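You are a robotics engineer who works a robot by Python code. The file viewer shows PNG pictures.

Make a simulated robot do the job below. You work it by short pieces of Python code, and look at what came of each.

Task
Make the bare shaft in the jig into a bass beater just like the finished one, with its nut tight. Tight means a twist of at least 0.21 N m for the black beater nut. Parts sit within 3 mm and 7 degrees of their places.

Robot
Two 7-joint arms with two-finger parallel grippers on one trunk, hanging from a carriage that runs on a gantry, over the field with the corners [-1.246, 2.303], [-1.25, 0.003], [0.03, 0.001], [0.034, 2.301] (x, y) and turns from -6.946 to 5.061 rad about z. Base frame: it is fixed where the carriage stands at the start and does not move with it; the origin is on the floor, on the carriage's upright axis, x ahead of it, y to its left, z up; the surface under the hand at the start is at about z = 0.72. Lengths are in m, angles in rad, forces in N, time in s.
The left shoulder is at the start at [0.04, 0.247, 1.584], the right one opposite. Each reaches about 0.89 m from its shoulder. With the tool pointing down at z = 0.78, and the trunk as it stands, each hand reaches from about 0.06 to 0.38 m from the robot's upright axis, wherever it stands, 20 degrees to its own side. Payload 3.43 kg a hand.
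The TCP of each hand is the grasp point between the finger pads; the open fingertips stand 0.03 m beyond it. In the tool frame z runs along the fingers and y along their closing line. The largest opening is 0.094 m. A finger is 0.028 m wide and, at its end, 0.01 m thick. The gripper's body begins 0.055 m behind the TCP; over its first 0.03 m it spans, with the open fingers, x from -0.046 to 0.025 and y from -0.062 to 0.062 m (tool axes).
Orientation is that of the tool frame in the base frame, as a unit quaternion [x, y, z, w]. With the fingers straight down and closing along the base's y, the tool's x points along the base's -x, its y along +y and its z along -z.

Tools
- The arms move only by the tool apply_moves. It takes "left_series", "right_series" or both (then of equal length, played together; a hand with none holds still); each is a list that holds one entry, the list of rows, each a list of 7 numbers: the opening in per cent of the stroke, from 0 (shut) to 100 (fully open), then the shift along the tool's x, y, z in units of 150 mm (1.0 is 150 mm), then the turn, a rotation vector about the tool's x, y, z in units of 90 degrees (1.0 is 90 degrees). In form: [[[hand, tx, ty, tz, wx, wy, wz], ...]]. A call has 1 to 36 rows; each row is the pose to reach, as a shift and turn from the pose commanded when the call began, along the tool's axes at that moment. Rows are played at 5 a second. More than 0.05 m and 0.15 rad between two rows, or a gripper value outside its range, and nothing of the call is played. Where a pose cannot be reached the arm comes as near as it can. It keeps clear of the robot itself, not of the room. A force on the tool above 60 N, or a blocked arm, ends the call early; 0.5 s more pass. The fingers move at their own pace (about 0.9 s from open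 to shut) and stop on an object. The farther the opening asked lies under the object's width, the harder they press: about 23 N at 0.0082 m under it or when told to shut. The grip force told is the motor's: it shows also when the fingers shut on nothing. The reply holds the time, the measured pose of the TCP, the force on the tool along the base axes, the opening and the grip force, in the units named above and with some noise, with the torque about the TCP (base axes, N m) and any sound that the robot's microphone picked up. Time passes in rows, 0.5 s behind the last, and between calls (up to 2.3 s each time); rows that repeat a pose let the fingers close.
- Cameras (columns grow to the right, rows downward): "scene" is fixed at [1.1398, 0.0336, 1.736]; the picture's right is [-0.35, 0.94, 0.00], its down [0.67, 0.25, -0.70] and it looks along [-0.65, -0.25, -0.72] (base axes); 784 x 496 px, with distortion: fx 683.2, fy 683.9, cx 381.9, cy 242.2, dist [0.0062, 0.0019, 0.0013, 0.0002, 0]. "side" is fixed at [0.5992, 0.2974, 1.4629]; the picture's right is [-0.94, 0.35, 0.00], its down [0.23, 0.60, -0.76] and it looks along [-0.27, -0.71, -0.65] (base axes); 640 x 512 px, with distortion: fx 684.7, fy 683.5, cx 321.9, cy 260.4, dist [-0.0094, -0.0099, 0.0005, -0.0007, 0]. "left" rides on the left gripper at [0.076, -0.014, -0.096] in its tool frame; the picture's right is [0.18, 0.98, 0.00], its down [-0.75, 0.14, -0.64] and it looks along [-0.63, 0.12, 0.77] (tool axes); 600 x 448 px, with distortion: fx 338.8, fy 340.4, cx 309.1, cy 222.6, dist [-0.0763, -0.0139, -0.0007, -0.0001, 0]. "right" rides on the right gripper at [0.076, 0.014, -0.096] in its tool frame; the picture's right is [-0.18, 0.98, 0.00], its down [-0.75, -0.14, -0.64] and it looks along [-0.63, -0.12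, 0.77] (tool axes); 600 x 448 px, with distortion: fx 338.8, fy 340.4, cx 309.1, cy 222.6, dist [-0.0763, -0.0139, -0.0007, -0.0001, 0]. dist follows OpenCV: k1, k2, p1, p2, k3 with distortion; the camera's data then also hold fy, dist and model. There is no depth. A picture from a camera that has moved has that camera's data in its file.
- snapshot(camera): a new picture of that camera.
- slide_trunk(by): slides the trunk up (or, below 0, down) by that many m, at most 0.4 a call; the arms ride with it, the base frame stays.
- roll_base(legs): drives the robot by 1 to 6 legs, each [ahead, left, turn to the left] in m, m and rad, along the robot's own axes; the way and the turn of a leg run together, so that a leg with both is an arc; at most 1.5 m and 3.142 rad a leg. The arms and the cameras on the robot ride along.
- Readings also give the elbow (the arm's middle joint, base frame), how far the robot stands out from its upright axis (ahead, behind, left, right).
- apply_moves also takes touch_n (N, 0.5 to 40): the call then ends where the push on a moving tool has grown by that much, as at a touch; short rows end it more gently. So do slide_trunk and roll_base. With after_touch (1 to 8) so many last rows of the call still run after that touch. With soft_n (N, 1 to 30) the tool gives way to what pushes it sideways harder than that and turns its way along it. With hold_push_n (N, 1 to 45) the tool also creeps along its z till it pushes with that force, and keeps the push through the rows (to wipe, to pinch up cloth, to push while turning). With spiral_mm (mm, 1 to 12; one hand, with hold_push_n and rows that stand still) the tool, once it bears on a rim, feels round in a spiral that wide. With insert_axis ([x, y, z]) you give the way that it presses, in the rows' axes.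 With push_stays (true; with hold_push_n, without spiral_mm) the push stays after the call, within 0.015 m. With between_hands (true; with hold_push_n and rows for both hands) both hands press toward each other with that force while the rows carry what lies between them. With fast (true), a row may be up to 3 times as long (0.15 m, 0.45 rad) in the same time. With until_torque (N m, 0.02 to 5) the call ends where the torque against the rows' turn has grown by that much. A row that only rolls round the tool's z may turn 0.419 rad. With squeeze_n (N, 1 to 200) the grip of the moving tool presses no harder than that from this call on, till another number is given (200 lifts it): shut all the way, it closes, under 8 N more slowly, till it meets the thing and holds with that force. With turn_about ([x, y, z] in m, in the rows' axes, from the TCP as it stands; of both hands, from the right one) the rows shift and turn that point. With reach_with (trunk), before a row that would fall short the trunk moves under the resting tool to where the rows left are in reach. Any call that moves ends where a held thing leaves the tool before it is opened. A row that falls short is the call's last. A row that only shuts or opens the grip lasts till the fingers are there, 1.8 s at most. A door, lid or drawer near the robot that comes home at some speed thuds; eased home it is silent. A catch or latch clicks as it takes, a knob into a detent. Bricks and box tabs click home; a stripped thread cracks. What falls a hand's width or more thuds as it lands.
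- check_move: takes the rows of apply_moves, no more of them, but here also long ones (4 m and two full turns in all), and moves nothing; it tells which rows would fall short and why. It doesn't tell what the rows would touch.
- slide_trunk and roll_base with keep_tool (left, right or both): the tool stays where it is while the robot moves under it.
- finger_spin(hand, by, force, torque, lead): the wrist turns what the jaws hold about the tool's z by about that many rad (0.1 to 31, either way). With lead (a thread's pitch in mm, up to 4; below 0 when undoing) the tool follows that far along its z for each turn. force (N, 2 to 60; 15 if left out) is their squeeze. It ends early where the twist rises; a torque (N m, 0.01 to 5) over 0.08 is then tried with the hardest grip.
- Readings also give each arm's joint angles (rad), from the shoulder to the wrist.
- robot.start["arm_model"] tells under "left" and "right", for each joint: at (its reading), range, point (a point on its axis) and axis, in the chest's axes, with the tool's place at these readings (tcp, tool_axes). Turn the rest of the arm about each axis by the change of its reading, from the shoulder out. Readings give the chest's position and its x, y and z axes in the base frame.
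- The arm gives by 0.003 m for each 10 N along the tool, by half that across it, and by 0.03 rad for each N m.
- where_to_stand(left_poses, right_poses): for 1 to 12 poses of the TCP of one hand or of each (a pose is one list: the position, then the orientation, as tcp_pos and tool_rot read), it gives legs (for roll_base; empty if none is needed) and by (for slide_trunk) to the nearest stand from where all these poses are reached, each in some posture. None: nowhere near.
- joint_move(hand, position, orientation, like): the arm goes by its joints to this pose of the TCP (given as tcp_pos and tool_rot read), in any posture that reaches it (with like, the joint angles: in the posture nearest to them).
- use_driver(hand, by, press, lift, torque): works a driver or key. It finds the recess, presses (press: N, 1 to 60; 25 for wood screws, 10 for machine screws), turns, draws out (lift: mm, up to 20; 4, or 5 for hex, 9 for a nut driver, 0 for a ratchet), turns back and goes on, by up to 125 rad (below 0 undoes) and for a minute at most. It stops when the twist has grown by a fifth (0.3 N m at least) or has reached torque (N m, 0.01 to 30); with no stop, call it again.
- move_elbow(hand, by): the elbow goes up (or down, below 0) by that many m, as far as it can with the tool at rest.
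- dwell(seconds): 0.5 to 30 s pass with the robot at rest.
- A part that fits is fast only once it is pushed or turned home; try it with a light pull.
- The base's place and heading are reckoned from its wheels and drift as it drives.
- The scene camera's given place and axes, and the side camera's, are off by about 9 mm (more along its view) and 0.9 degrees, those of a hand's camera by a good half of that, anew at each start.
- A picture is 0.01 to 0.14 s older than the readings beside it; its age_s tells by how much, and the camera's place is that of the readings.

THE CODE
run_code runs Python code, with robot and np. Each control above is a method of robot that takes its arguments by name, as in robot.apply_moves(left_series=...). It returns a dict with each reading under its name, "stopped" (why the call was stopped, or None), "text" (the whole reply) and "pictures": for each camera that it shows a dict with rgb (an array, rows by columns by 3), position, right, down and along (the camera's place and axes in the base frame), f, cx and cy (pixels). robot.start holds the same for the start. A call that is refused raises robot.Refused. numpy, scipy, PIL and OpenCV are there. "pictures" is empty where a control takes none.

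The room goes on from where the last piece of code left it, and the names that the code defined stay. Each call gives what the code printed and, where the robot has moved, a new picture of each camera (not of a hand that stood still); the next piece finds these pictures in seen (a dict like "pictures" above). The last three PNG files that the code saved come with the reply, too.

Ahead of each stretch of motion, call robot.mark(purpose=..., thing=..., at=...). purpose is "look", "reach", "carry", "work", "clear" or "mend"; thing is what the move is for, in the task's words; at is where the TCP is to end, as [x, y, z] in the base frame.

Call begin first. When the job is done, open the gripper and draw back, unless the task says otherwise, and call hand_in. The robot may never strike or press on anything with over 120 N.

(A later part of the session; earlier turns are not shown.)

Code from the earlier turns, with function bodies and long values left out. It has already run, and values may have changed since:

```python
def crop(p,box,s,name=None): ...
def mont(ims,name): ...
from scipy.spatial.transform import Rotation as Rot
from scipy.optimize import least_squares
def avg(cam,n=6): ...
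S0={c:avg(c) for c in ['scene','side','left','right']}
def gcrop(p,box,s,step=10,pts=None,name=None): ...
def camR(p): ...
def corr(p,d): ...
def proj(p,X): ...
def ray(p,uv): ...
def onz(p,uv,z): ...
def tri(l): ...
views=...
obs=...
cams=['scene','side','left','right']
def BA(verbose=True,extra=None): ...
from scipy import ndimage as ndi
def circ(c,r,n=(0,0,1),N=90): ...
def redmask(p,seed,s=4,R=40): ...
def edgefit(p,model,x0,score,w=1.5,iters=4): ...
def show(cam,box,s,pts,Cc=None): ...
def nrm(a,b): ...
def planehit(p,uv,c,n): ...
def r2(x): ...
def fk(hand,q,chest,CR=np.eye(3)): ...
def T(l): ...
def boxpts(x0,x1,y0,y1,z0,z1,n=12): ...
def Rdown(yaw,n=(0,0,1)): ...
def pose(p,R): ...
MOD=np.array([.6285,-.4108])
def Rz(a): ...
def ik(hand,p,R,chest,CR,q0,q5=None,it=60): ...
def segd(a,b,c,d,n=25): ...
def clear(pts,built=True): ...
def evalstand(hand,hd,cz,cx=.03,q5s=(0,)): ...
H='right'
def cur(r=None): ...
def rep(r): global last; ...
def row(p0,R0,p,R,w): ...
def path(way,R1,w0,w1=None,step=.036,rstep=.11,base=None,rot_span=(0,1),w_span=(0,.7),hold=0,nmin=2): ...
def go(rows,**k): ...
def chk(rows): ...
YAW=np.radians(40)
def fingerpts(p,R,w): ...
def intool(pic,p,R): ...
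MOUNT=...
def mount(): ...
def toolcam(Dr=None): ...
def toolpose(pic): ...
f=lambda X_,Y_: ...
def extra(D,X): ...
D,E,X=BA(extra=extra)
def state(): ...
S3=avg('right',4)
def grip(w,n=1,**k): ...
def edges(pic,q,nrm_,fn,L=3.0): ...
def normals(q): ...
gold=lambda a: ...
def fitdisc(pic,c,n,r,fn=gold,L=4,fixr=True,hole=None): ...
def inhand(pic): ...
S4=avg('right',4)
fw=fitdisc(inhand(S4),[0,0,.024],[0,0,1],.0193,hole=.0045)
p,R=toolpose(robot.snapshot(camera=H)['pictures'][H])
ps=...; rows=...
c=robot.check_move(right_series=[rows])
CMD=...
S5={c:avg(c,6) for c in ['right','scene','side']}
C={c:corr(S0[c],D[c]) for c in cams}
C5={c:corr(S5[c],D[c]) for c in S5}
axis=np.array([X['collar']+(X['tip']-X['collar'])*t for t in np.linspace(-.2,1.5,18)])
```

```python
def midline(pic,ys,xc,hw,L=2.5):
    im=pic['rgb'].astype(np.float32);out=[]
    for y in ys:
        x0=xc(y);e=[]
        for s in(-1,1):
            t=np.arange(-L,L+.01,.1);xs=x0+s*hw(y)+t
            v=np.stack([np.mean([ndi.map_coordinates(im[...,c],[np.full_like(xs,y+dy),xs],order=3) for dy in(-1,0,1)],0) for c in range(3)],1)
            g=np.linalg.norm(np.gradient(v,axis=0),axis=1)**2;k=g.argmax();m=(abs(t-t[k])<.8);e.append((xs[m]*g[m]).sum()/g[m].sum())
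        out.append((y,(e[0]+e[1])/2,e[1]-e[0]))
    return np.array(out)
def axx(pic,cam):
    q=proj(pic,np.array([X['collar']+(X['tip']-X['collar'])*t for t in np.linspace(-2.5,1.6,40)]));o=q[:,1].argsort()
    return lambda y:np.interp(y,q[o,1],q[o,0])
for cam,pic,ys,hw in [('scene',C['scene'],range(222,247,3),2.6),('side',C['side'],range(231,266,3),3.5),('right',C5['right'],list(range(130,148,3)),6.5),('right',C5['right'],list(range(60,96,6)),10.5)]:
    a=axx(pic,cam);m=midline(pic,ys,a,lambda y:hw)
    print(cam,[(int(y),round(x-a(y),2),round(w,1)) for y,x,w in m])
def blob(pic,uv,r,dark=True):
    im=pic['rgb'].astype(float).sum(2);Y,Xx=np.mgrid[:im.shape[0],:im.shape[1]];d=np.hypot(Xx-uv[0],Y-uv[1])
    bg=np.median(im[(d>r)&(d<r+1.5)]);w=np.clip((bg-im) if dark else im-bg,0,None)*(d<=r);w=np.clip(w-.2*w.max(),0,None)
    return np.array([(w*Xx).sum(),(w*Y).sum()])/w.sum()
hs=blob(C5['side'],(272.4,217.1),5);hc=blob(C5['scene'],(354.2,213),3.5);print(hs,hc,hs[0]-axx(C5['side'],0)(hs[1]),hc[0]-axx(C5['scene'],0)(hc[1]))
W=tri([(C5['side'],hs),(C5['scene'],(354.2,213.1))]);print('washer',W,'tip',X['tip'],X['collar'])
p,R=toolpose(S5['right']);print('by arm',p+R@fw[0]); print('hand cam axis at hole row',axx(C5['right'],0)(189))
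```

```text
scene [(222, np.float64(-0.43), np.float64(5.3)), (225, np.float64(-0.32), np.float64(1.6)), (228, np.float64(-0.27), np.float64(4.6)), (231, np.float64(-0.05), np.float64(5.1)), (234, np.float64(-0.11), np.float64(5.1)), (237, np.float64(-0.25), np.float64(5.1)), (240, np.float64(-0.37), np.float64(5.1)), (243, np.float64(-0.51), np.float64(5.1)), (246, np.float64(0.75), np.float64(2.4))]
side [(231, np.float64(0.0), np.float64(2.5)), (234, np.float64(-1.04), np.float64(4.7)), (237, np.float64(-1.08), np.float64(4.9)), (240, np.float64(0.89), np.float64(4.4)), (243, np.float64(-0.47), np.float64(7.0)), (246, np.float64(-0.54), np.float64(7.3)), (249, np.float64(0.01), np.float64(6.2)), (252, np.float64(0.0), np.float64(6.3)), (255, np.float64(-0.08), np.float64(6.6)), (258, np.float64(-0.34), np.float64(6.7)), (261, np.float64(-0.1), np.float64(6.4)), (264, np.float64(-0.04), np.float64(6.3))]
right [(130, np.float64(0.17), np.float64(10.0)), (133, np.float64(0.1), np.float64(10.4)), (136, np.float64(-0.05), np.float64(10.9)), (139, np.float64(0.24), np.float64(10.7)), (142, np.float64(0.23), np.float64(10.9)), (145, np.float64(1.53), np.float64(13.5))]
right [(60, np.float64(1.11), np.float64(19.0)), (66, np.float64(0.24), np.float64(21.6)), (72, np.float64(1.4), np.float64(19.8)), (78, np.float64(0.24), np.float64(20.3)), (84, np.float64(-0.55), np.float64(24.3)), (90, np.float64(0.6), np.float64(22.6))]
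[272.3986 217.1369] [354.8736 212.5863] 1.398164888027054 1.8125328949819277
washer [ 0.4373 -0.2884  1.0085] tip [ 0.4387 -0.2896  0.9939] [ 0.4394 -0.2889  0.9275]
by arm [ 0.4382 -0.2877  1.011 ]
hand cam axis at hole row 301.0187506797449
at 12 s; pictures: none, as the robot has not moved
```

```python
views['right5']=('right',S5['right']);views['scene5']=('scene',S5['scene']);views['side5']=('side',S5['side'])
f=lambda X_,Y_:(X_/5.5+244.5,Y_/5.5-.5);g=lambda X_,Y_:(X_/5-.5,Y_/5+79.5)
obs['right5']=dict(scM=f(453,44),scP=f(236,451),collar=f(332,637),jPM=f(74,331),jMP=f(617,178),bMP=f(524,237),bPM=f(158,349),oMM=f(207,700),mMM=g(662,75),mMP=g(974,221),nMM=g(645,222),nMP=g(848,306),nPP=g(803,464),held=(306.2,188.9))
obs['scene5']=dict(held=(354.3,213.3));obs['side5']=dict(held=(272.4,217.1))
obs['scene0']['tip']=(353.05,220);obs['side0']['tip']=(271.1,227.2)
def BA(verbose=True,extra=None):
    names=sorted({n for v in obs.values() for n in v if sum(n in w for w in obs.values())>=2})
    X0=np.array([tri([(views[v][1],obs[v][n]) for v in obs if n in obs[v]]) for n in names])
    hv=[v for v in obs if views[v][0] in('left','right')]
    def unpack(x):
        return {c:x[6*i:6*i+6] for i,c in enumerate(cams)},{v:x[24+6*i:30+6*i] for i,v in enumerate(hv)},dict(zip(names,x[24+6*len(hv):].reshape(-1,3)))
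    def res(x,det=False):
        D,E,X=unpack(x);r=[];out={}
        for v in obs:
            p=corr(views[v][1],D[views[v][0]]+(E[v] if v in E else 0));ns=[n for n in obs[v] if n in X]
            e=proj(p,np.array([X[n] for n in ns]))-np.array([obs[v][n] for n in ns]);out[v]=dict(zip(ns,e)); r.append(e.ravel()/0.4)
        for c in cams: r.append(D[c]/((1 if c in('scene','side') else .55)*np.array([.005,.005,.008,.009,.009,.009])))
        for v in hv: r.append(E[v]/np.array([.0008]*3+[.002]*3))
        for g in [['jMM','jMP','jPP','jPM','mMM','mMP','mPP','mPM'],['bMM','bMP','bPP','bPM','nMM','nMP','nPP','nPM'],['oMM','oMP','oPP','oPM'],['big','white'],['scM','scP']]:
            z=np.array([X[n][2] for n in g if n in X]); r.append((z-z.mean())/.0005)
        if extra: r.append(extra(D,E,X))
        return out if det else np.concatenate(r)
    s=least_squares(res,np.r_[np.zeros(24+6*len(hv)),X0.ravel()],loss='soft_l1',x_scale=.01)
    D,E,X=unpack(s.x)
    if verbose:
        for c in cams: print(c,D[c])
        for v,e in res(s.x,True).items(): print(v,'rms',np.sqrt(np.mean(np.square(list(e.values())))).round(2),{n:q.round(1) for n,q in e.items() if abs(q).max()>1},E.get(v))
    return D,E,X
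def extra2(D,E,X):
    pc=corr(S5['right'],D['right']+E['right5'])
    q=proj(pc,np.array([X['collar'],X['tip']]));xl=np.interp(143,q[:,1],q[:,0])
    return np.r_[extra(D,X),(xl-304.2)/.4,(np.linalg.norm(X['held']-pc['position'])-np.linalg.norm(fw[0]-toolcam()['position']))/.001]
D,E,X=BA(extra=extra2)
print({n:X[n] for n in['held','tip','collar','big','w2','w1']},np.mean([X[n] for n in['bMM','bMP','bPP','bPM']],0),np.mean([X[n] for n in['nMM','nMP','nPP','nPM']],0))
```

```text
scene [-0.0011  0.0011  0.0004  0.0026 -0.0085 -0.0087]
side [ 0.0045  0.0055 -0.0025  0.0018 -0.0065  0.0029]
left [-0.0017 -0.0002 -0.0032 -0.0021 -0.0026  0.    ]
right [ 0.0006 -0.0028 -0.0011  0.0013  0.0074 -0.0045]
scene0 rms 0.28 {} None
side0 rms 0.38 {'mMP': array([0.3, 2. ])} None
right0 rms 0.24 {} [0.0001 0.0012 0.0002 0.0002 0.0016 0.0004]
left0 rms 0.34 {} [-0.0001 -0.     -0.0001 -0.0003 -0.0004  0.    ]
right1 rms 0.24 {} [ 0.001  -0.0001 -0.0004 -0.0006  0.0003  0.0009]
right2 rms 0.14 {} [-0.     -0.0002 -0.0004 -0.0004  0.0006 -0.0008]
right5 rms 0.32 {} [-0.0003 -0.0008  0.0002  0.0014 -0.0015 -0.0003]
scene5 rms 0.15 {} None
side5 rms 0.39 {} None
{'held': array([ 0.4384, -0.2882,  1.0093]), 'tip': array([ 0.4389, -0.2897,  0.994 ]), 'collar': array([ 0.4394, -0.2893,  0.9271]), 'big': array([ 0.2591, -0.4387,  0.7597]), 'w2': array([ 0.5979, -0.2421,  0.7376]), 'w1': array([ 0.4822, -0.3954,  0.7257])} [ 0.4402 -0.2897  0.7642] [ 0.6294 -0.4094  0.7644]
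at 12 s; pictures: none, as the robot has not moved
```

```python
def descend(base,dxy,zs,w=0,lean=(0,0),R=None,n_lat=2):
    p0,R0=base;rows=[];ps=[]
    for i,dz in enumerate(zs):
        a=min(1,(i+1)/n_lat);p=p0+np.r_[np.array(dxy)*a+np.array(lean)*dz,-dz]
        Ri=R0 if R is None else R0@Rot.from_rotvec(Rot.from_matrix(R0.T@R).as_rotvec()*a).as_matrix()
        rows.append(row(p0,R0,p,Ri,w));ps.append((p,Ri))
    return rows,ps
zs=np.r_[.002,.004,.006,.0075,.009,.0105,.012,.014,.017,np.arange(.022,.070,.005),.071,.073,.0745,.076,.0775,.079]
rows,ps=descend(CMD,(.0007,-.0014),zs,lean=(.006,.004))
robot.mark(purpose='carry',thing='lower washer',at=[.4394,-.2893,.959])
r=go(rows,touch_n=4);state()
```

```text
stopped: stopped in row 25 (right hand): the force on the tool changed by as much as was asked; the commanded pose now lies on the row's line, as far along as the tool got
time_s: 17.8
right_tcp_pos: [0.4386, -0.2912, 0.9594]
right_tool_rot: [-0.34, 0.94, -0.002, 0.0]
right_force: [0.9, 0.3, 0.0]
right_torque: [0.02, 0.02, -0.02]
right_gripper_width: 0.0373
right_finger_force: 22.6
right_joint angles: [0.028, 0.005, 0.141, 1.555, -0.154, -1.583, -0.682]
right_elbow: [0.0814, -0.2528, 1.1782]
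right joints allow a turn about the tool's z of: [5.061, -3.491]
robot x, y, heading: [0.0009, 0.0025, 0.0]
chest position: [0.0, 0.0021, 1.5158]
stopped in row 25 (right hand): the force on the tool changed by as much as was asked; the commanded pose now lies on the row's line, as far along as the tool got
cam-tcp [ 0.4394 -0.2903  0.9605] tilt [-0.0029 -0.0021 -0.0033] cmd [ 0.4388 -0.2893  1.037 ]
clear (np.float64(0.04431492887265183), 'pin')
at 18 s; pictures: scene, right, side
```

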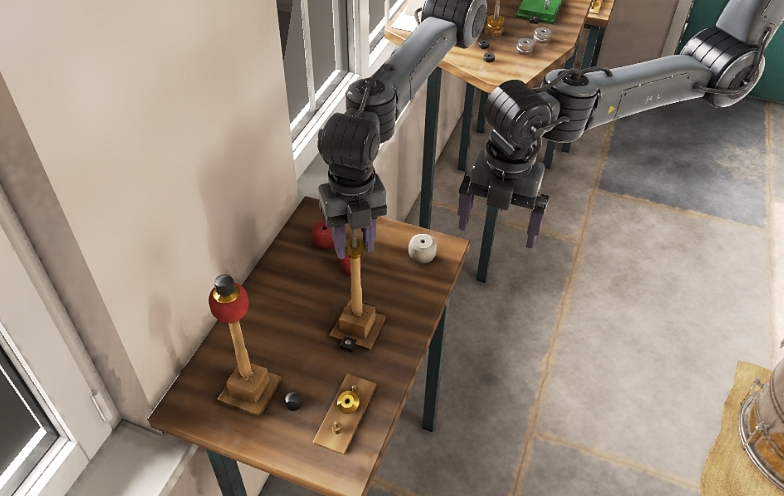

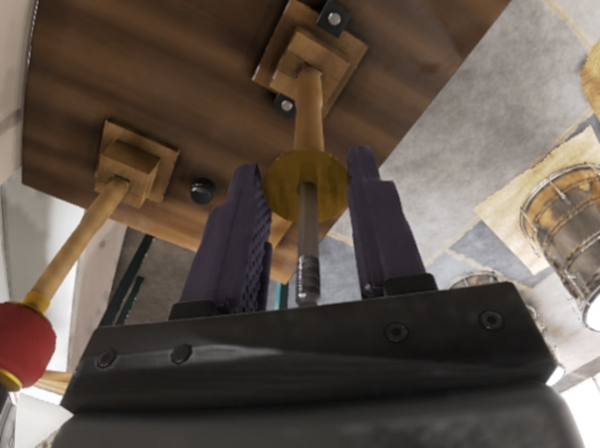

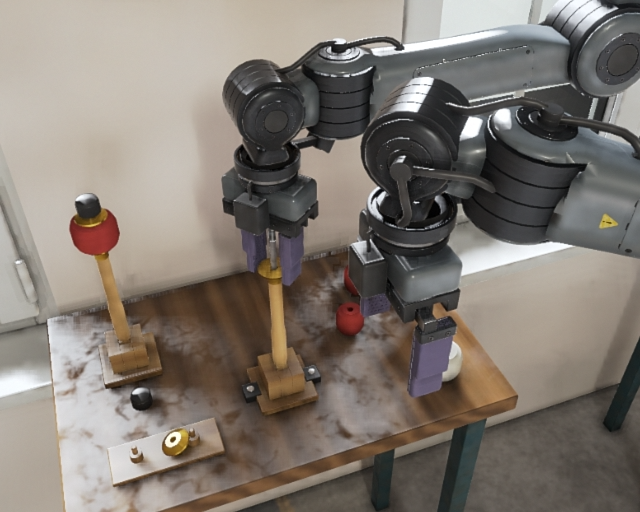

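```python
S6={c:avg(c,8) for c in ['right','side']}
MOUNT.append(intool(S6['right'],*cur()))
pc=corr(S6['right'],D['right'])
a=X['collar'];b=X['tip'];zz=np.arange(.970,.998,.0001)
dirc=pc['position']-b;dirc[2]=0;dirc/=np.linalg.norm(dirc)
im=pc['rgb'].astype(float).mean(2)
import matplotlib;matplotlib.use('Agg')
mont([gcrop(pc,(255,140,360,320),6),gcrop(pc,(288,245,328,312),16),gcrop(S6['side'],(245,220,305,295),12)],'a.png')
```

```text
Traceback (most recent call last):
  File "code26", line 8, in <module>
    import matplotlib;matplotlib.use('Agg')
    ^^^^^^^^^^^^^^^^^
ModuleNotFoundError: No module named 'matplotlib'
at 18 s; pictures: none, as the robot has not moved
```

```python
mont([gcrop(pc,(255,140,360,320),5),gcrop(pc,(288,245,328,312),14),gcrop(S6['side'],(245,220,305,295),12)],'a.png')
for ang in(-50,-30,30,50):
    d=Rz(np.radians(ang))@dirc;q=proj(pc,np.c_[np.tile((b+d*.004)[:2],(len(zz),1)),zz])
    v=ndi.map_coordinates(im,[q[:,1],q[:,0]],order=3);m=(zz>.977)&(zz<.992);v=v[m]-ndi.gaussian_filter1d(v[m],15)
    Ps=np.arange(.8,3,.02);A=[abs(np.sum(v*np.hanning(len(v))*np.exp(2j*np.pi*zz[m]*1000/P))) for P in Ps];print(ang,Ps[np.argmax(A)].round(2),round(max(A)))
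```

```text
-50 2.2 55
-30 2.24 52
30 2.3 489
50 2.98 364
at 18 s; pictures: a.png
```

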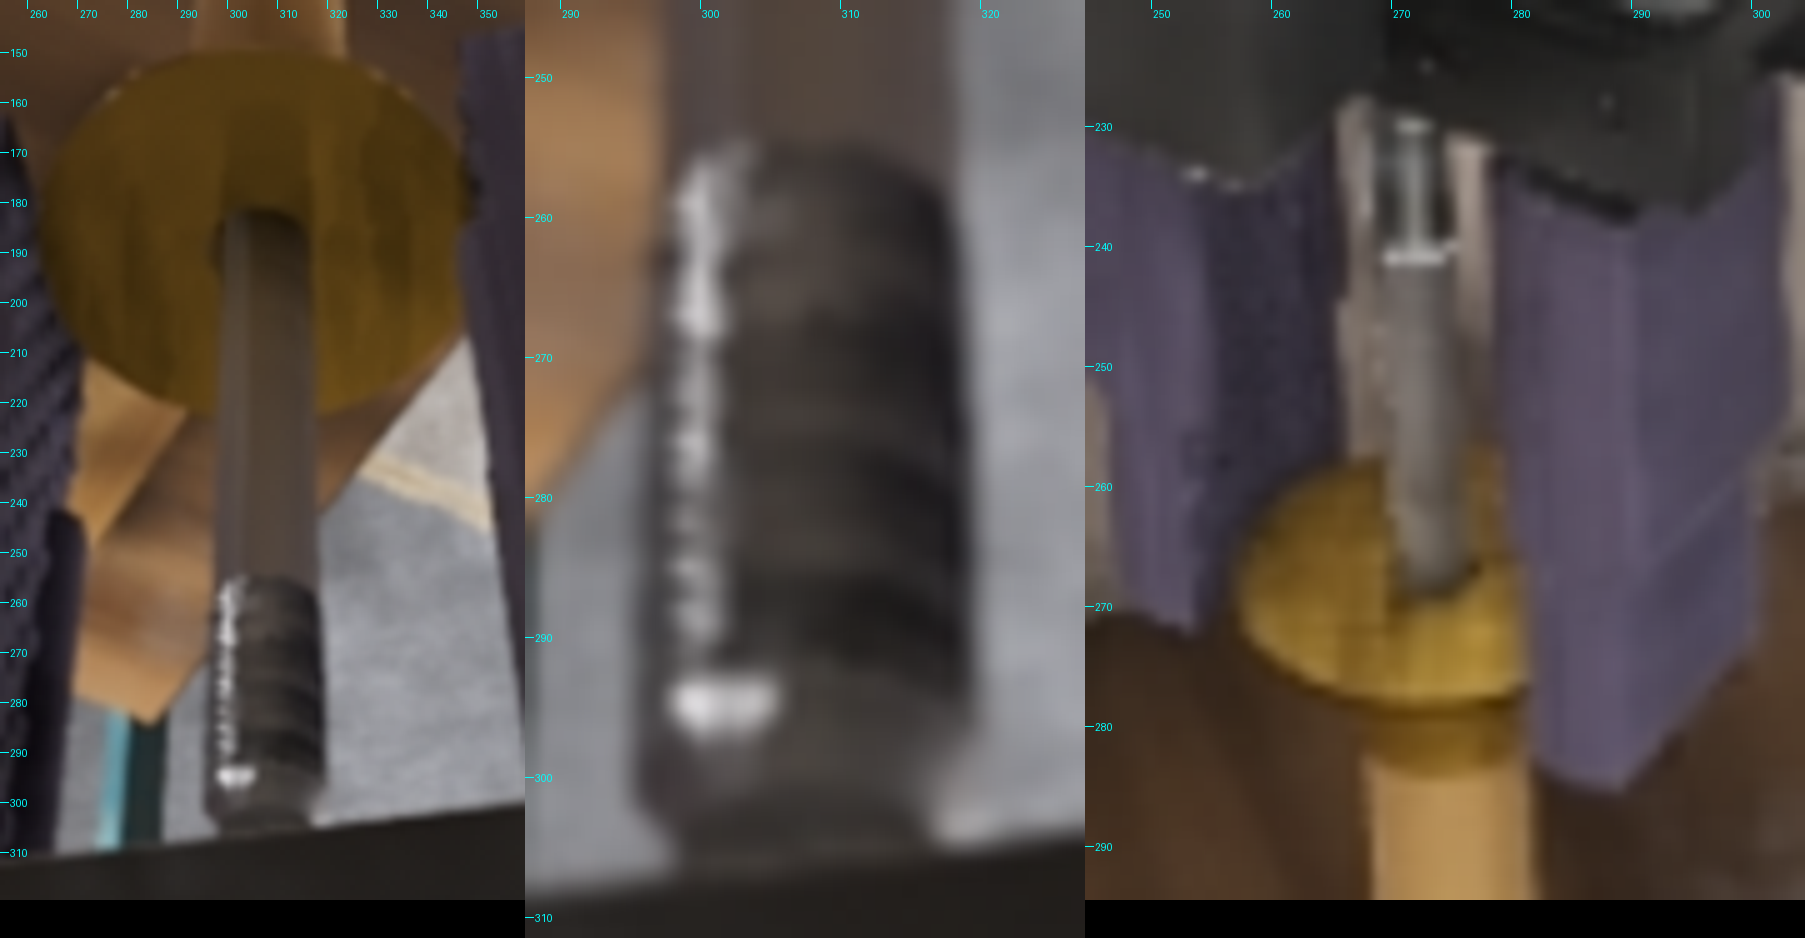

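```python
CMD=(np.array([.4399,-.2904,.9610]),Rdown(YAW))
robot.mark(purpose='clear',thing='lower washer',at=CMD[0].tolist())
r=grip(.05,1)
HG=np.array([.2595,-.4385,.7585])
rows,ps=path([[.405,-.319,.972],[.33,-.381,.93],[.275,-.426,.85],[.2595,-.4385,.80],HG],Rdown(YAW),.05,.076,base=CMD,step=.034,w_span=(0,.4))
c=robot.check_move(right_series=[rows]);print(c['text'],len(rows))
if 'every row' in c['text']:
    robot.mark(purpose='reach',thing='large red head',at=HG.tolist())
    r=go(rows);CMD=ps[-1];state()
```

```text
stopped: None
time_s: 18.6
right_tcp_pos: [0.4385, -0.2912, 0.9594]
right_tool_rot: [-0.34, 0.94, -0.002, 0.0]
right_force: [-0.1, -0.8, -0.5]
right_mean force: [0.05, -0.06, -0.17]
right_torque: [-0.01, 0.01, 0.03]
right_gripper_width: 0.0503
right_finger_force: 0.0
right_joint angles: [0.028, 0.005, 0.141, 1.555, -0.154, -1.583, -0.682]
right_elbow: [0.0814, -0.2528, 1.1782]
right joints allow a turn about the tool's z of: [5.061, -3.491]
robot x, y, heading: [0.0009, 0.0025, 0.0]
chest position: [0.0, 0.0021, 1.5159]
every row is in reach 14
stopped: None
time_s: 21.8
right_tcp_pos: [0.2581, -0.4398, 0.759]
right_tool_rot: [-0.341, 0.94, 0.001, -0.002]
right_force: [-0.1, 0.2, 0.6]
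right_torque: [0.01, 0.0, -0.03]
right_gripper_width: 0.076
right_finger_force: 0.1
right_joint angles: [-0.126, 0.079, 0.539, 1.037, -0.225, -0.96, -1.038]
right_elbow: [0.0247, -0.2862, 1.1792]
right joints allow a turn about the tool's z of: [6.283, -4.538]
robot x, y, heading: [0.0009, 0.0025, 0.0]
chest position: [0.0, 0.0021, 1.5161]
cam-tcp [ 0.2574 -0.4396  0.7575] tilt [-0.0018  0.0021 -0.0028] cmd [ 0.2595 -0.4385  0.7585]
clear (np.float64(0.17702331047769165), 'pin')
at 22 s; pictures: scene, right, side
```

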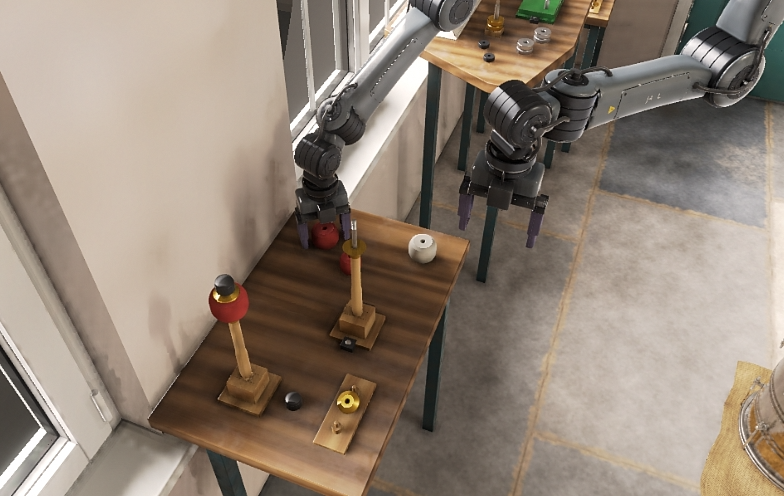

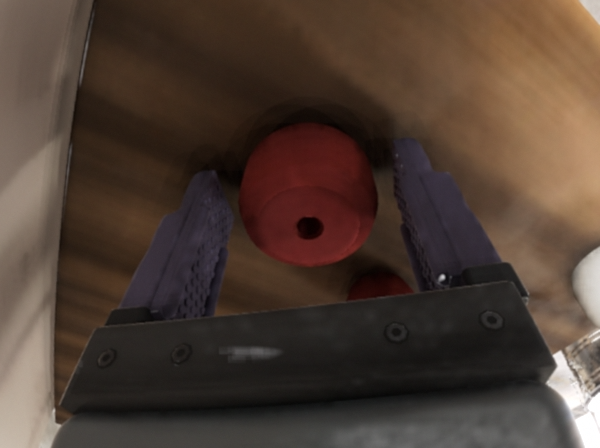

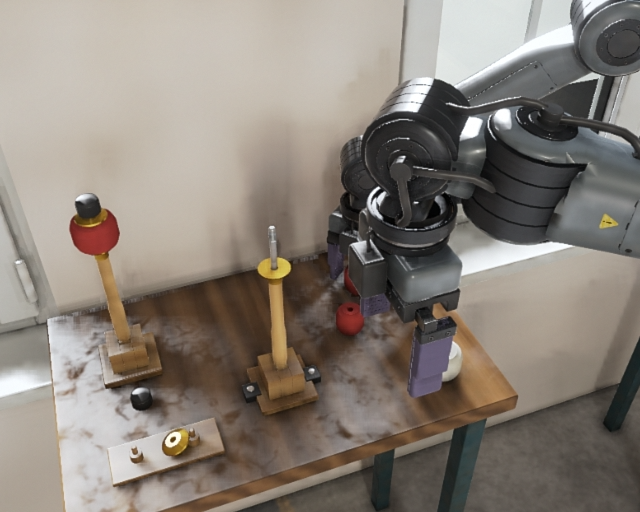

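```python
S7={c:avg(c,6) for c in ['right','side','scene']}
MOUNT.append(intool(S7['right'],*cur()))
r=grip(0.0,1)
S8=avg('right',6)
MOUNT.append(intool(S8,*cur()))
ims=[]
for pic in(S7['right'],S8):
    q=inhand(pic);h=blob(q,(309,228),16);c=planehit(q,[h],np.array([0,0,-.0012]),np.array([0,0,1.]))[0];print(h,c)
    ims.append(show(q,(225,110,395,280),5,np.vstack([circ(c,.0047,N=16),circ(c,.0185,N=50),circ(c+[0,0,.02],.0275,N=60)])))
mont(ims,'a.png')
C={c:corr(S0[c],D[c]) for c in cams}
C7={c:corr(S7[c],D[c]) for c in S7}
axis=np.array([X['collar']+(X['tip']-X['collar'])*t for t in np.linspace(-.2,1.5,18)])
pts=np.vstack([axis,circ(X['collar']+[0,0,.0065],.0193,N=40)])
mont([show(C7['scene'],(333,210,378,270),14,pts),show(C7['side'],(248,218,298,295),11,pts)],'b.png')
```

```text
stopped: None
time_s: 23.1
right_tcp_pos: [0.2582, -0.4399, 0.759]
right_tool_rot: [-0.341, 0.94, 0.0, -0.001]
right_force: [-0.4, 0.3, 0.3]
right_mean force: [-0.04, 0.07, 0.03]
right_torque: [-0.02, 0.0, 0.02]
right_gripper_width: 0.0547
right_finger_force: 22.9
right_joint angles: [-0.126, 0.079, 0.539, 1.037, -0.227, -0.958, -1.038]
right_elbow: [0.0212, -0.2886, 1.1772]
right joints allow a turn about the tool's z of: [6.283, -4.538]
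robot x, y, heading: [0.0009, 0.0025, 0.0]
chest position: [0.0, 0.0021, 1.5161]
[309.3359 227.183 ] [-0.0002  0.0016 -0.0012]
[307.3665 227.5851] [-0.0002  0.0008 -0.0012]
at 23 s; pictures: scene, right, side, a.png, b.png
```

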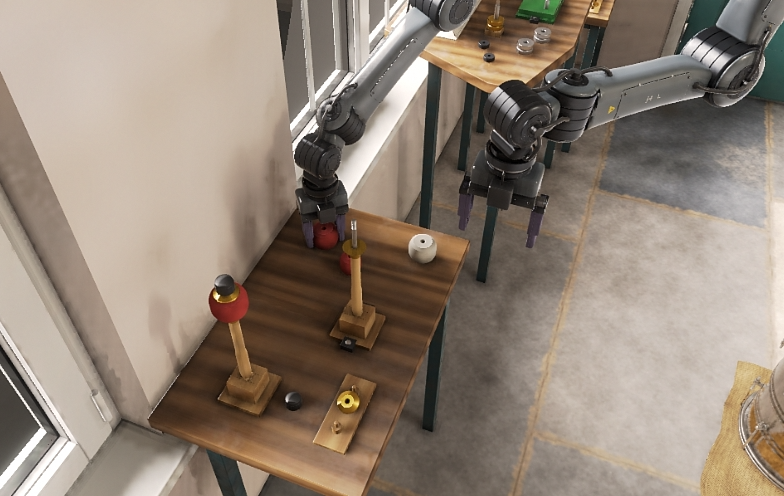

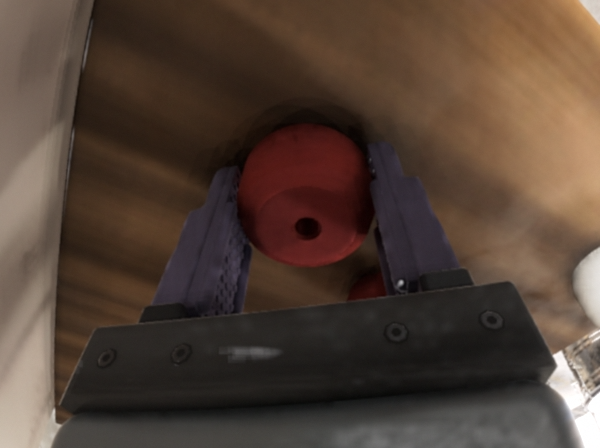

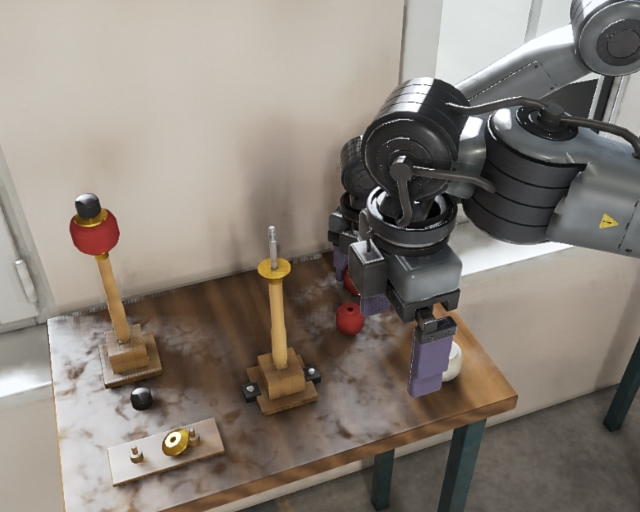

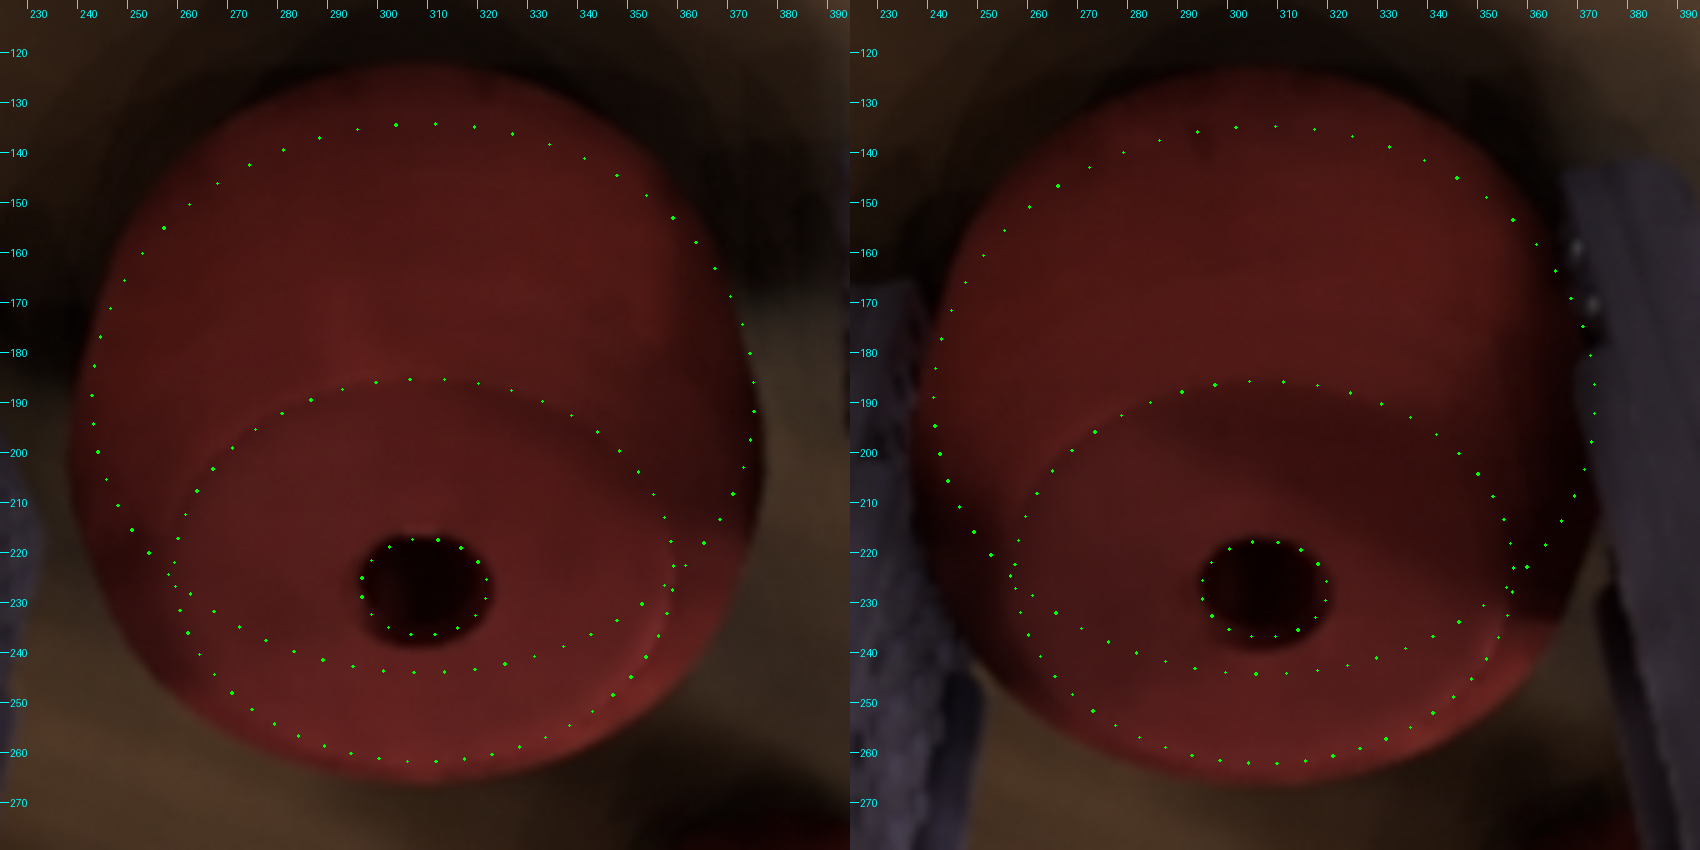

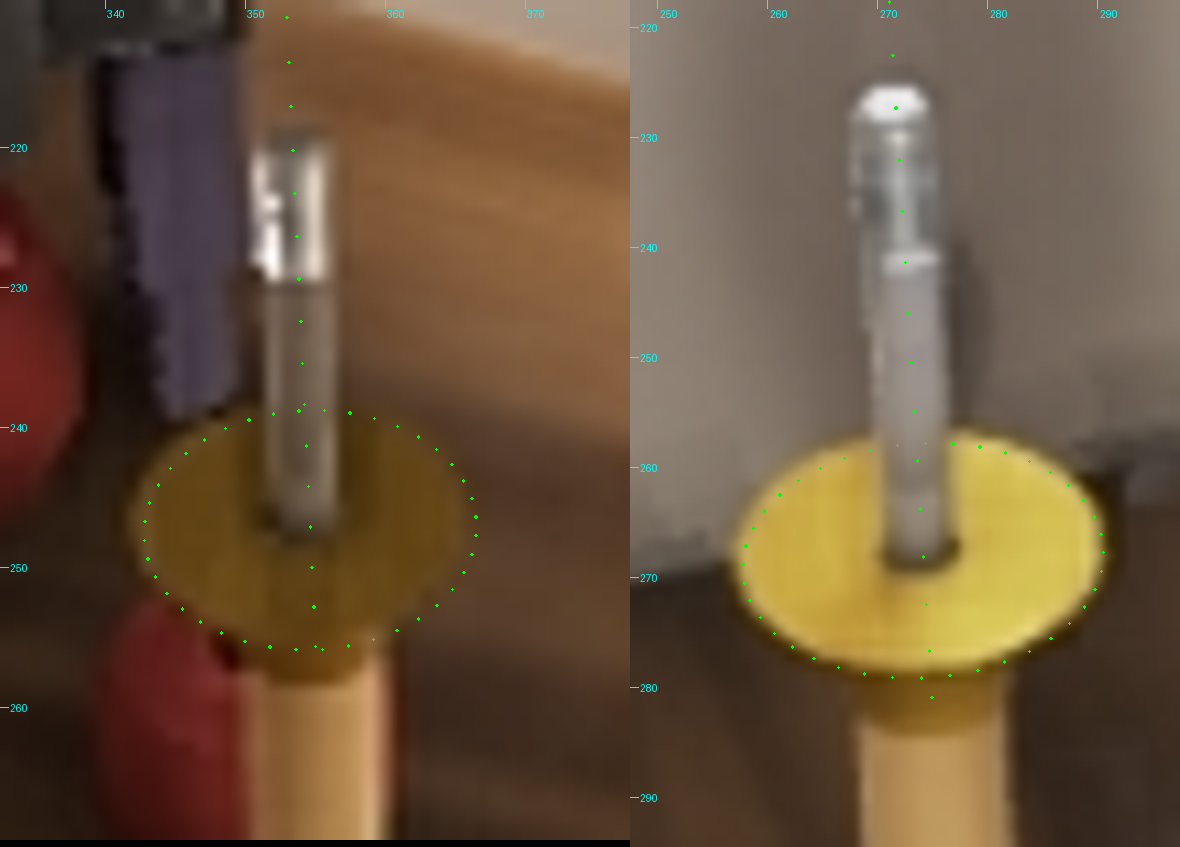

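```python
rows,ps=path([[.268,-.431,.84],[.31,-.397,.965],[.375,-.344,1.045],[.418,-.308,1.057],[.4395,-.2907,1.046]],Rdown(YAW),0,base=CMD,step=.034)
c=robot.check_move(right_series=[rows]);print(c['text'],len(rows))
if 'every row' in c['text']:
    robot.mark(purpose='carry',thing='large red head',at=[.4395,-.2903,.975])
    r=go(rows);CMD=ps[-1];state()
    S9={c:avg(c,6) for c in ['right','side','scene']};MOUNT.append(intool(S9['right'],*cur()))
    C9={c:corr(S9[c],D[c]) for c in S9}
    axis=np.array([X['collar']+(X['tip']-X['collar'])*t for t in np.linspace(0,2,21)])
    mont([show(C9['scene'],(325,175,385,260),11,axis),show(C9['side'],(240,170,305,280),9,axis)],'a.png')
    print(blob(inhand(S9['right']),(309,228),16))
```

```text
every row is in reach 16
stopped: None
time_s: 26.7
right_tcp_pos: [0.4394, -0.2906, 1.0463]
right_tool_rot: [-0.341, 0.94, 0.0, -0.001]
right_force: [0.2, -0.3, 0.1]
right_torque: [0.0, -0.02, 0.0]
right_gripper_width: 0.0546
right_finger_force: 22.8
right_joint angles: [0.058, -0.066, 0.232, 1.77, -0.318, -1.827, -0.614]
right_elbow: [0.0902, -0.2304, 1.1783]
right joints allow a turn about the tool's z of: [0.175, -1.92]
robot x, y, heading: [0.0009, 0.0025, 0.0]
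chest position: [0.0, 0.0021, 1.5161]
cam-tcp [ 0.4403 -0.2905  1.0443] tilt [-0.0004  0.0035 -0.003 ] cmd [ 0.4395 -0.2907  1.046 ]
clear (np.float64(0.12939922845957902), 'pin')
[307.8752 219.5428]
at 27 s; pictures: scene, right, side, a.png
```

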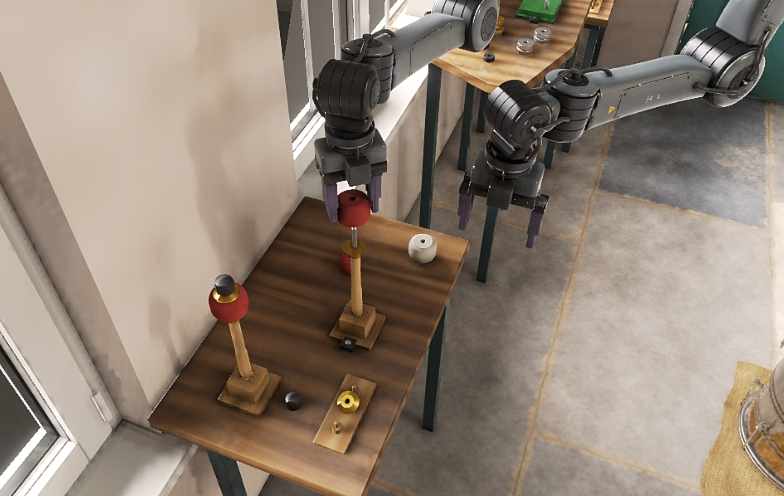

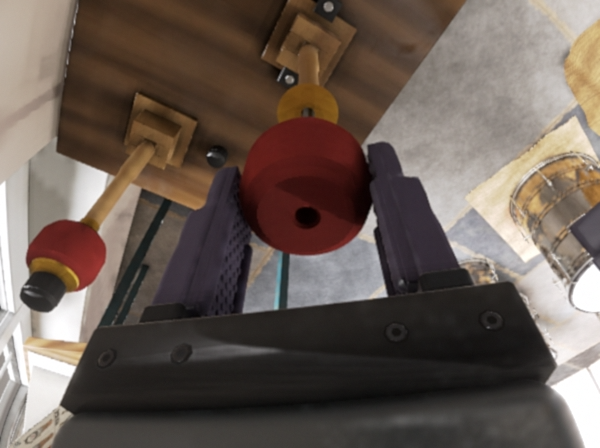

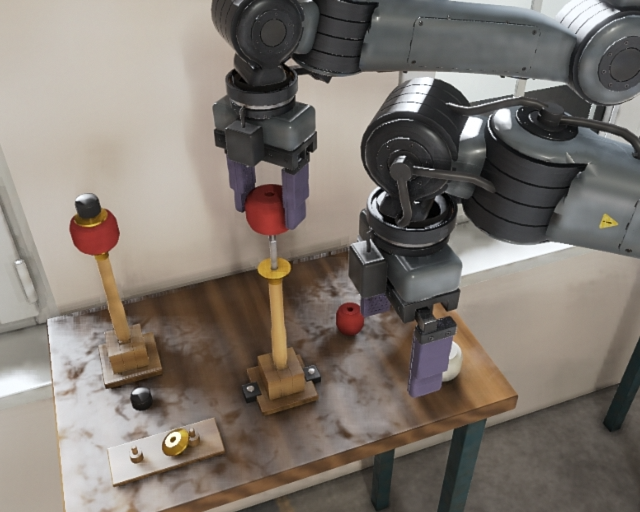

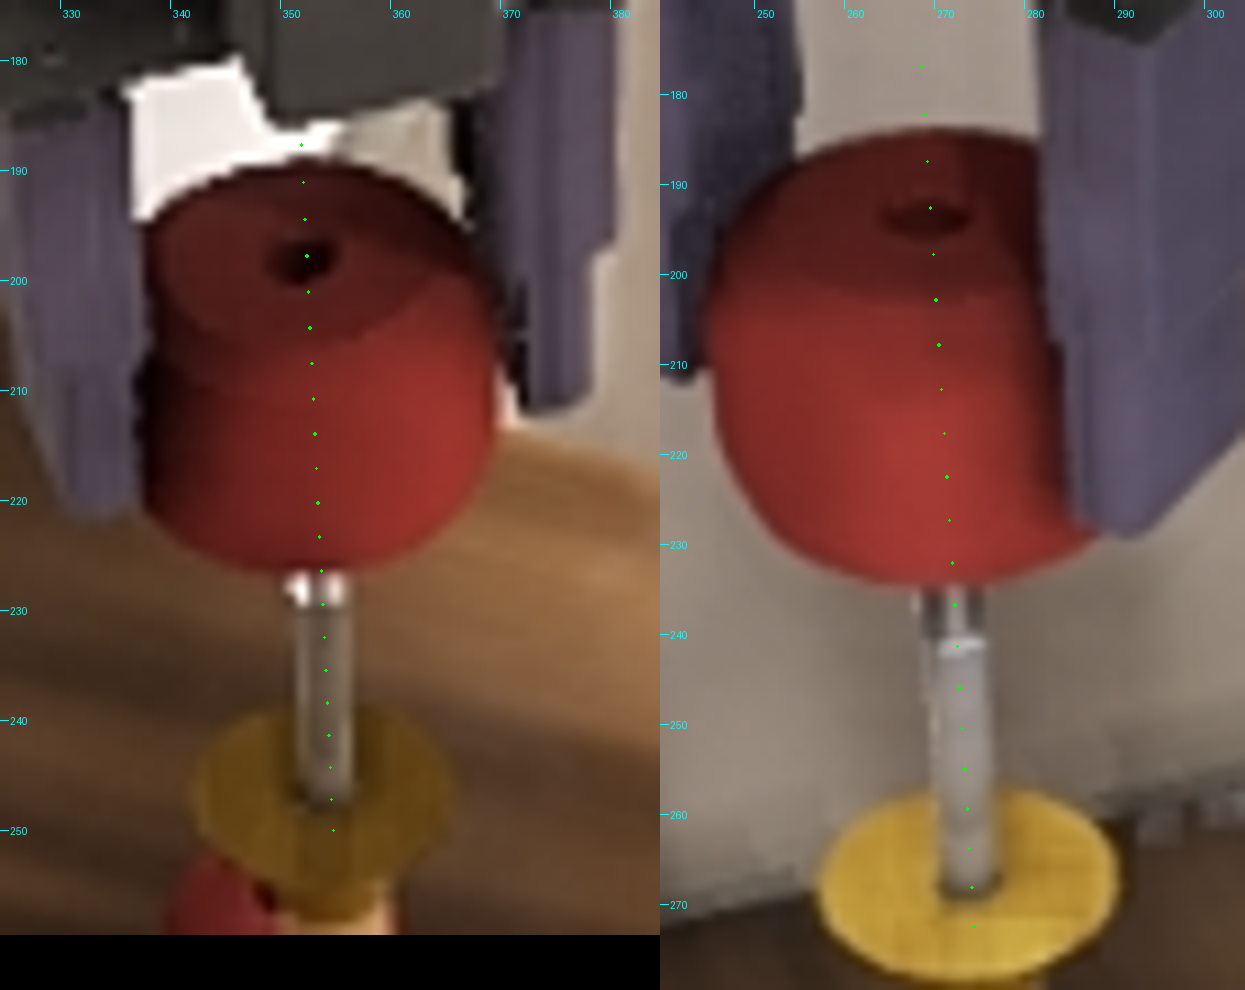

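```python
hr=blob(inhand(S9['right']),(307.5,216.5),15);print(hr)
hs=(269.0,193.6);hc=(352.1,198.2)
W=tri([(C9['side'],hs),(C9['scene'],hc),(C9['right'],hr)]);print('top hole',W,tri([(C9['side'],hs),(C9['scene'],hc)]))
p,R=toolpose(S9['right']);print('in tool',R.T@(W-p))
q=inhand(S9['right']);ims=[]
c=planehit(q,[hr],np.array([0,0,.0045]),np.array([0,0,1.]))[0];print(c)
q2=dict(q);q2['rgb']=np.clip(q['rgb'].astype(float)*1.8,0,255).astype(np.uint8)
show(q2,(215,70,400,275),6,np.vstack([circ(c,.005,N=16),circ(c,.0185,N=50),circ(c+[0,0,.02],.0275,N=60)])).save('a.png')
```

```text
[307.0479 216.6037]
top hole [ 0.4393 -0.2902  1.0399] [ 0.4391 -0.2903  1.0398]
in tool [0.0005 0.0008 0.0046]
[0.0005 0.0008 0.0045]
at 27 s; pictures: a.png
```

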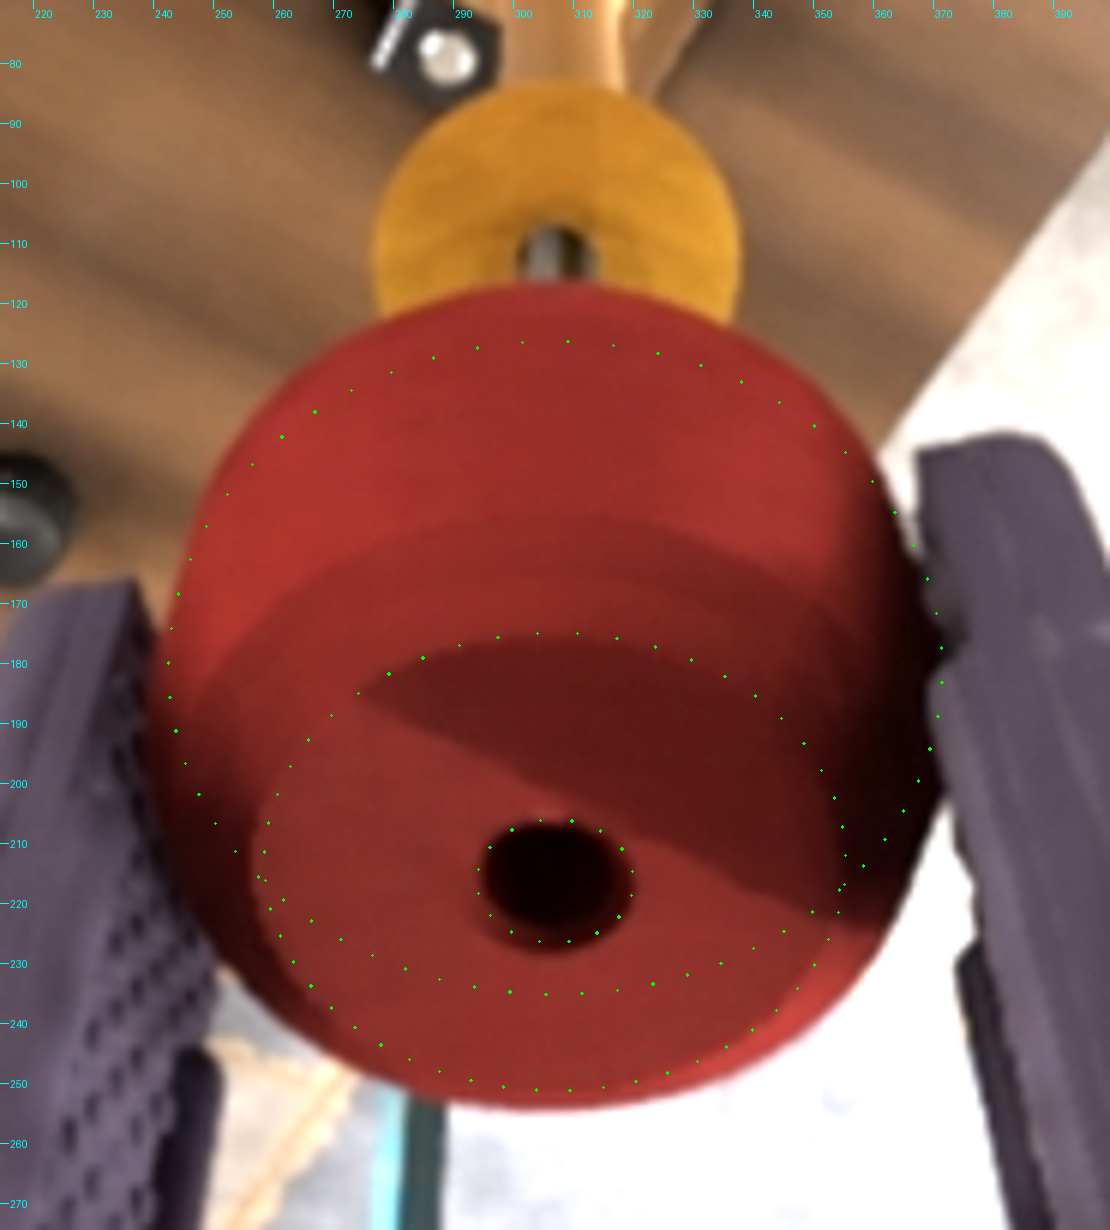

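```python
from scipy.spatial import ConvexHull
ZK=np.array([0,.005,.010,.014,.0175,.02])
def headpts(c,n,prof,hh=.02):
    n=np.array(n)/np.linalg.norm(n);z=np.linspace(-1,1,33);r=np.interp(abs(z),ZK/.02,prof)
    return np.vstack([circ(c+n*zi*hh,ri,n,72) for zi,ri in zip(z,r)])
def sdist(pic,P3,e):
    h=ConvexHull(proj(pic,P3));return (e@h.equations[:,:2].T+h.equations[:,2]).max(1)
redf=lambda a:200*(a[...,0]-a[...,1])/(a[...,0]+a[...,1]+10)
def hedges(pic,P3,L,keep=None):
    q=proj(pic,P3);q=q[ConvexHull(q).vertices];d=np.r_[0,np.cumsum(np.linalg.norm(np.diff(np.r_[q,q[:1]],axis=0),axis=1))]
    t=np.linspace(0,d[-1],120,endpoint=False);q=np.c_[np.interp(t,d,np.r_[q[:,0],q[0,0]]),np.interp(t,d,np.r_[q[:,1],q[0,1]])]
    im=pic['rgb'].astype(np.float32);n=normals(q);tt=np.arange(-L,L+.01,.25)
    v=np.stack([ndi.map_coordinates(im[...,c],[q[:,None,1]+n[:,None,1]*tt,q[:,None,0]+n[:,None,0]*tt],order=3) for c in range(3)],-1)
    g=np.linalg.norm(np.gradient(ndi.gaussian_filter1d(v,2,axis=1),axis=1),axis=2);k=g.argmax(1);ok=(k>0)&(k<len(tt)-1)&(g.max(1)>1.0)
    e=(q+n*tt[k][:,None])[ok];return e if keep is None else e[keep(e)]
prof=np.array([.028,.0277,.0265,.0243,.0213,.0187])
q7=inhand(S7['right']);h7=(309.3,227.6);h9=(306.8,217.2)
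c7=np.array([-.0002,.0016,.0188]);c9=np.array([.4393,-.2902,1.0199])
e7=hedges(q7,headpts(c7,[0,0,1],prof),5)
q9=inhand(S9['right']);c9t=np.array([.0003,.0008,.0245])
e9=hedges(q9,headpts(c9t,[0,0,1],prof),5,lambda e:(e[:,1]<150)|(e[:,1]>236))
es=hedges(C9['side'],headpts(c9,[0,0,1],prof),2.5,lambda e:((e[:,1]>212)&(e[:,0]<283))|((e[:,1]<188)&(e[:,0]>256)&(e[:,0]<280)))
ec=hedges(C9['scene'],headpts(c9,[0,0,1],prof),2.5,lambda e:((e[:,1]>213)&(e[:,0]>339))|((e[:,1]<194)&(e[:,0]>339)&(e[:,0]<365)))
p9,R9=toolpose(S9['right'])
def rr(x):
    pr=x[:6];a=np.r_[x[6:8],.0188];ct=x[8:11];nt=nrm(*x[11:13]);cw=p9+R9@ct+x[13:16];nw=R9@nt
    return np.r_[sdist(q7,headpts(a,[0,0,1],pr),e7),3*(proj(q7,a-[0,0,.02])[0]-h7),sdist(q9,headpts(ct,nt,pr),e9),3*(proj(q9,ct-nt*.02)[0]-h9),
      sdist(C9['side'],headpts(cw,nw,pr),es),sdist(C9['scene'],headpts(cw,nw,pr),ec),3*(proj(C9['side'],cw-nw*.02)[0]-hs),3*(proj(C9['scene'],cw-nw*.02)[0]-hc),x[13:16]/.002,(pr-prof)/.003]
s=least_squares(rr,np.r_[prof,c7[:2],c9t,0,0,0,0,0],x_scale=[.001]*11+[.03,.03]+[.001]*3,loss='cauchy',f_scale=.5)
x=s.x;print(x,np.median(abs(s.fun)));prof=x[:6]
cw=p9+R9@x[8:11]+x[13:16];nw=R9@nrm(*x[11:13]);print('centre',cw,'down axis',nw,'bottom',cw+nw*.02,'tip',X['tip'])
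def hull(pic,P3): q=proj(pic,P3);return P3[ConvexHull(q).vertices]
mont([show(q9,(225,105,390,265),4.5,hull(q9,headpts(x[8:11],nrm(*x[11:13]),prof))),show(C9['scene'],(330,183,376,233),11,hull(C9['scene'],headpts(cw,nw,prof))),show(C9['side'],(240,178,300,242),9,hull(C9['side'],headpts(cw,nw,prof)))],'a.png')
```

```text
[ 0.0277  0.0277  0.0273  0.0257  0.0239  0.0186  0.0003  0.0011  0.      0.0003  0.0255  0.027  -0.009  -0.0012 -0.0006  0.    ] 0.18176866044001372
centre [ 0.4388 -0.2909  1.0191] down axis [-0.0183 -0.0246 -0.9995] bottom [ 0.4384 -0.2914  0.9991] tip [ 0.4389 -0.2897  0.994 ]
at 27 s; pictures: a.png
```

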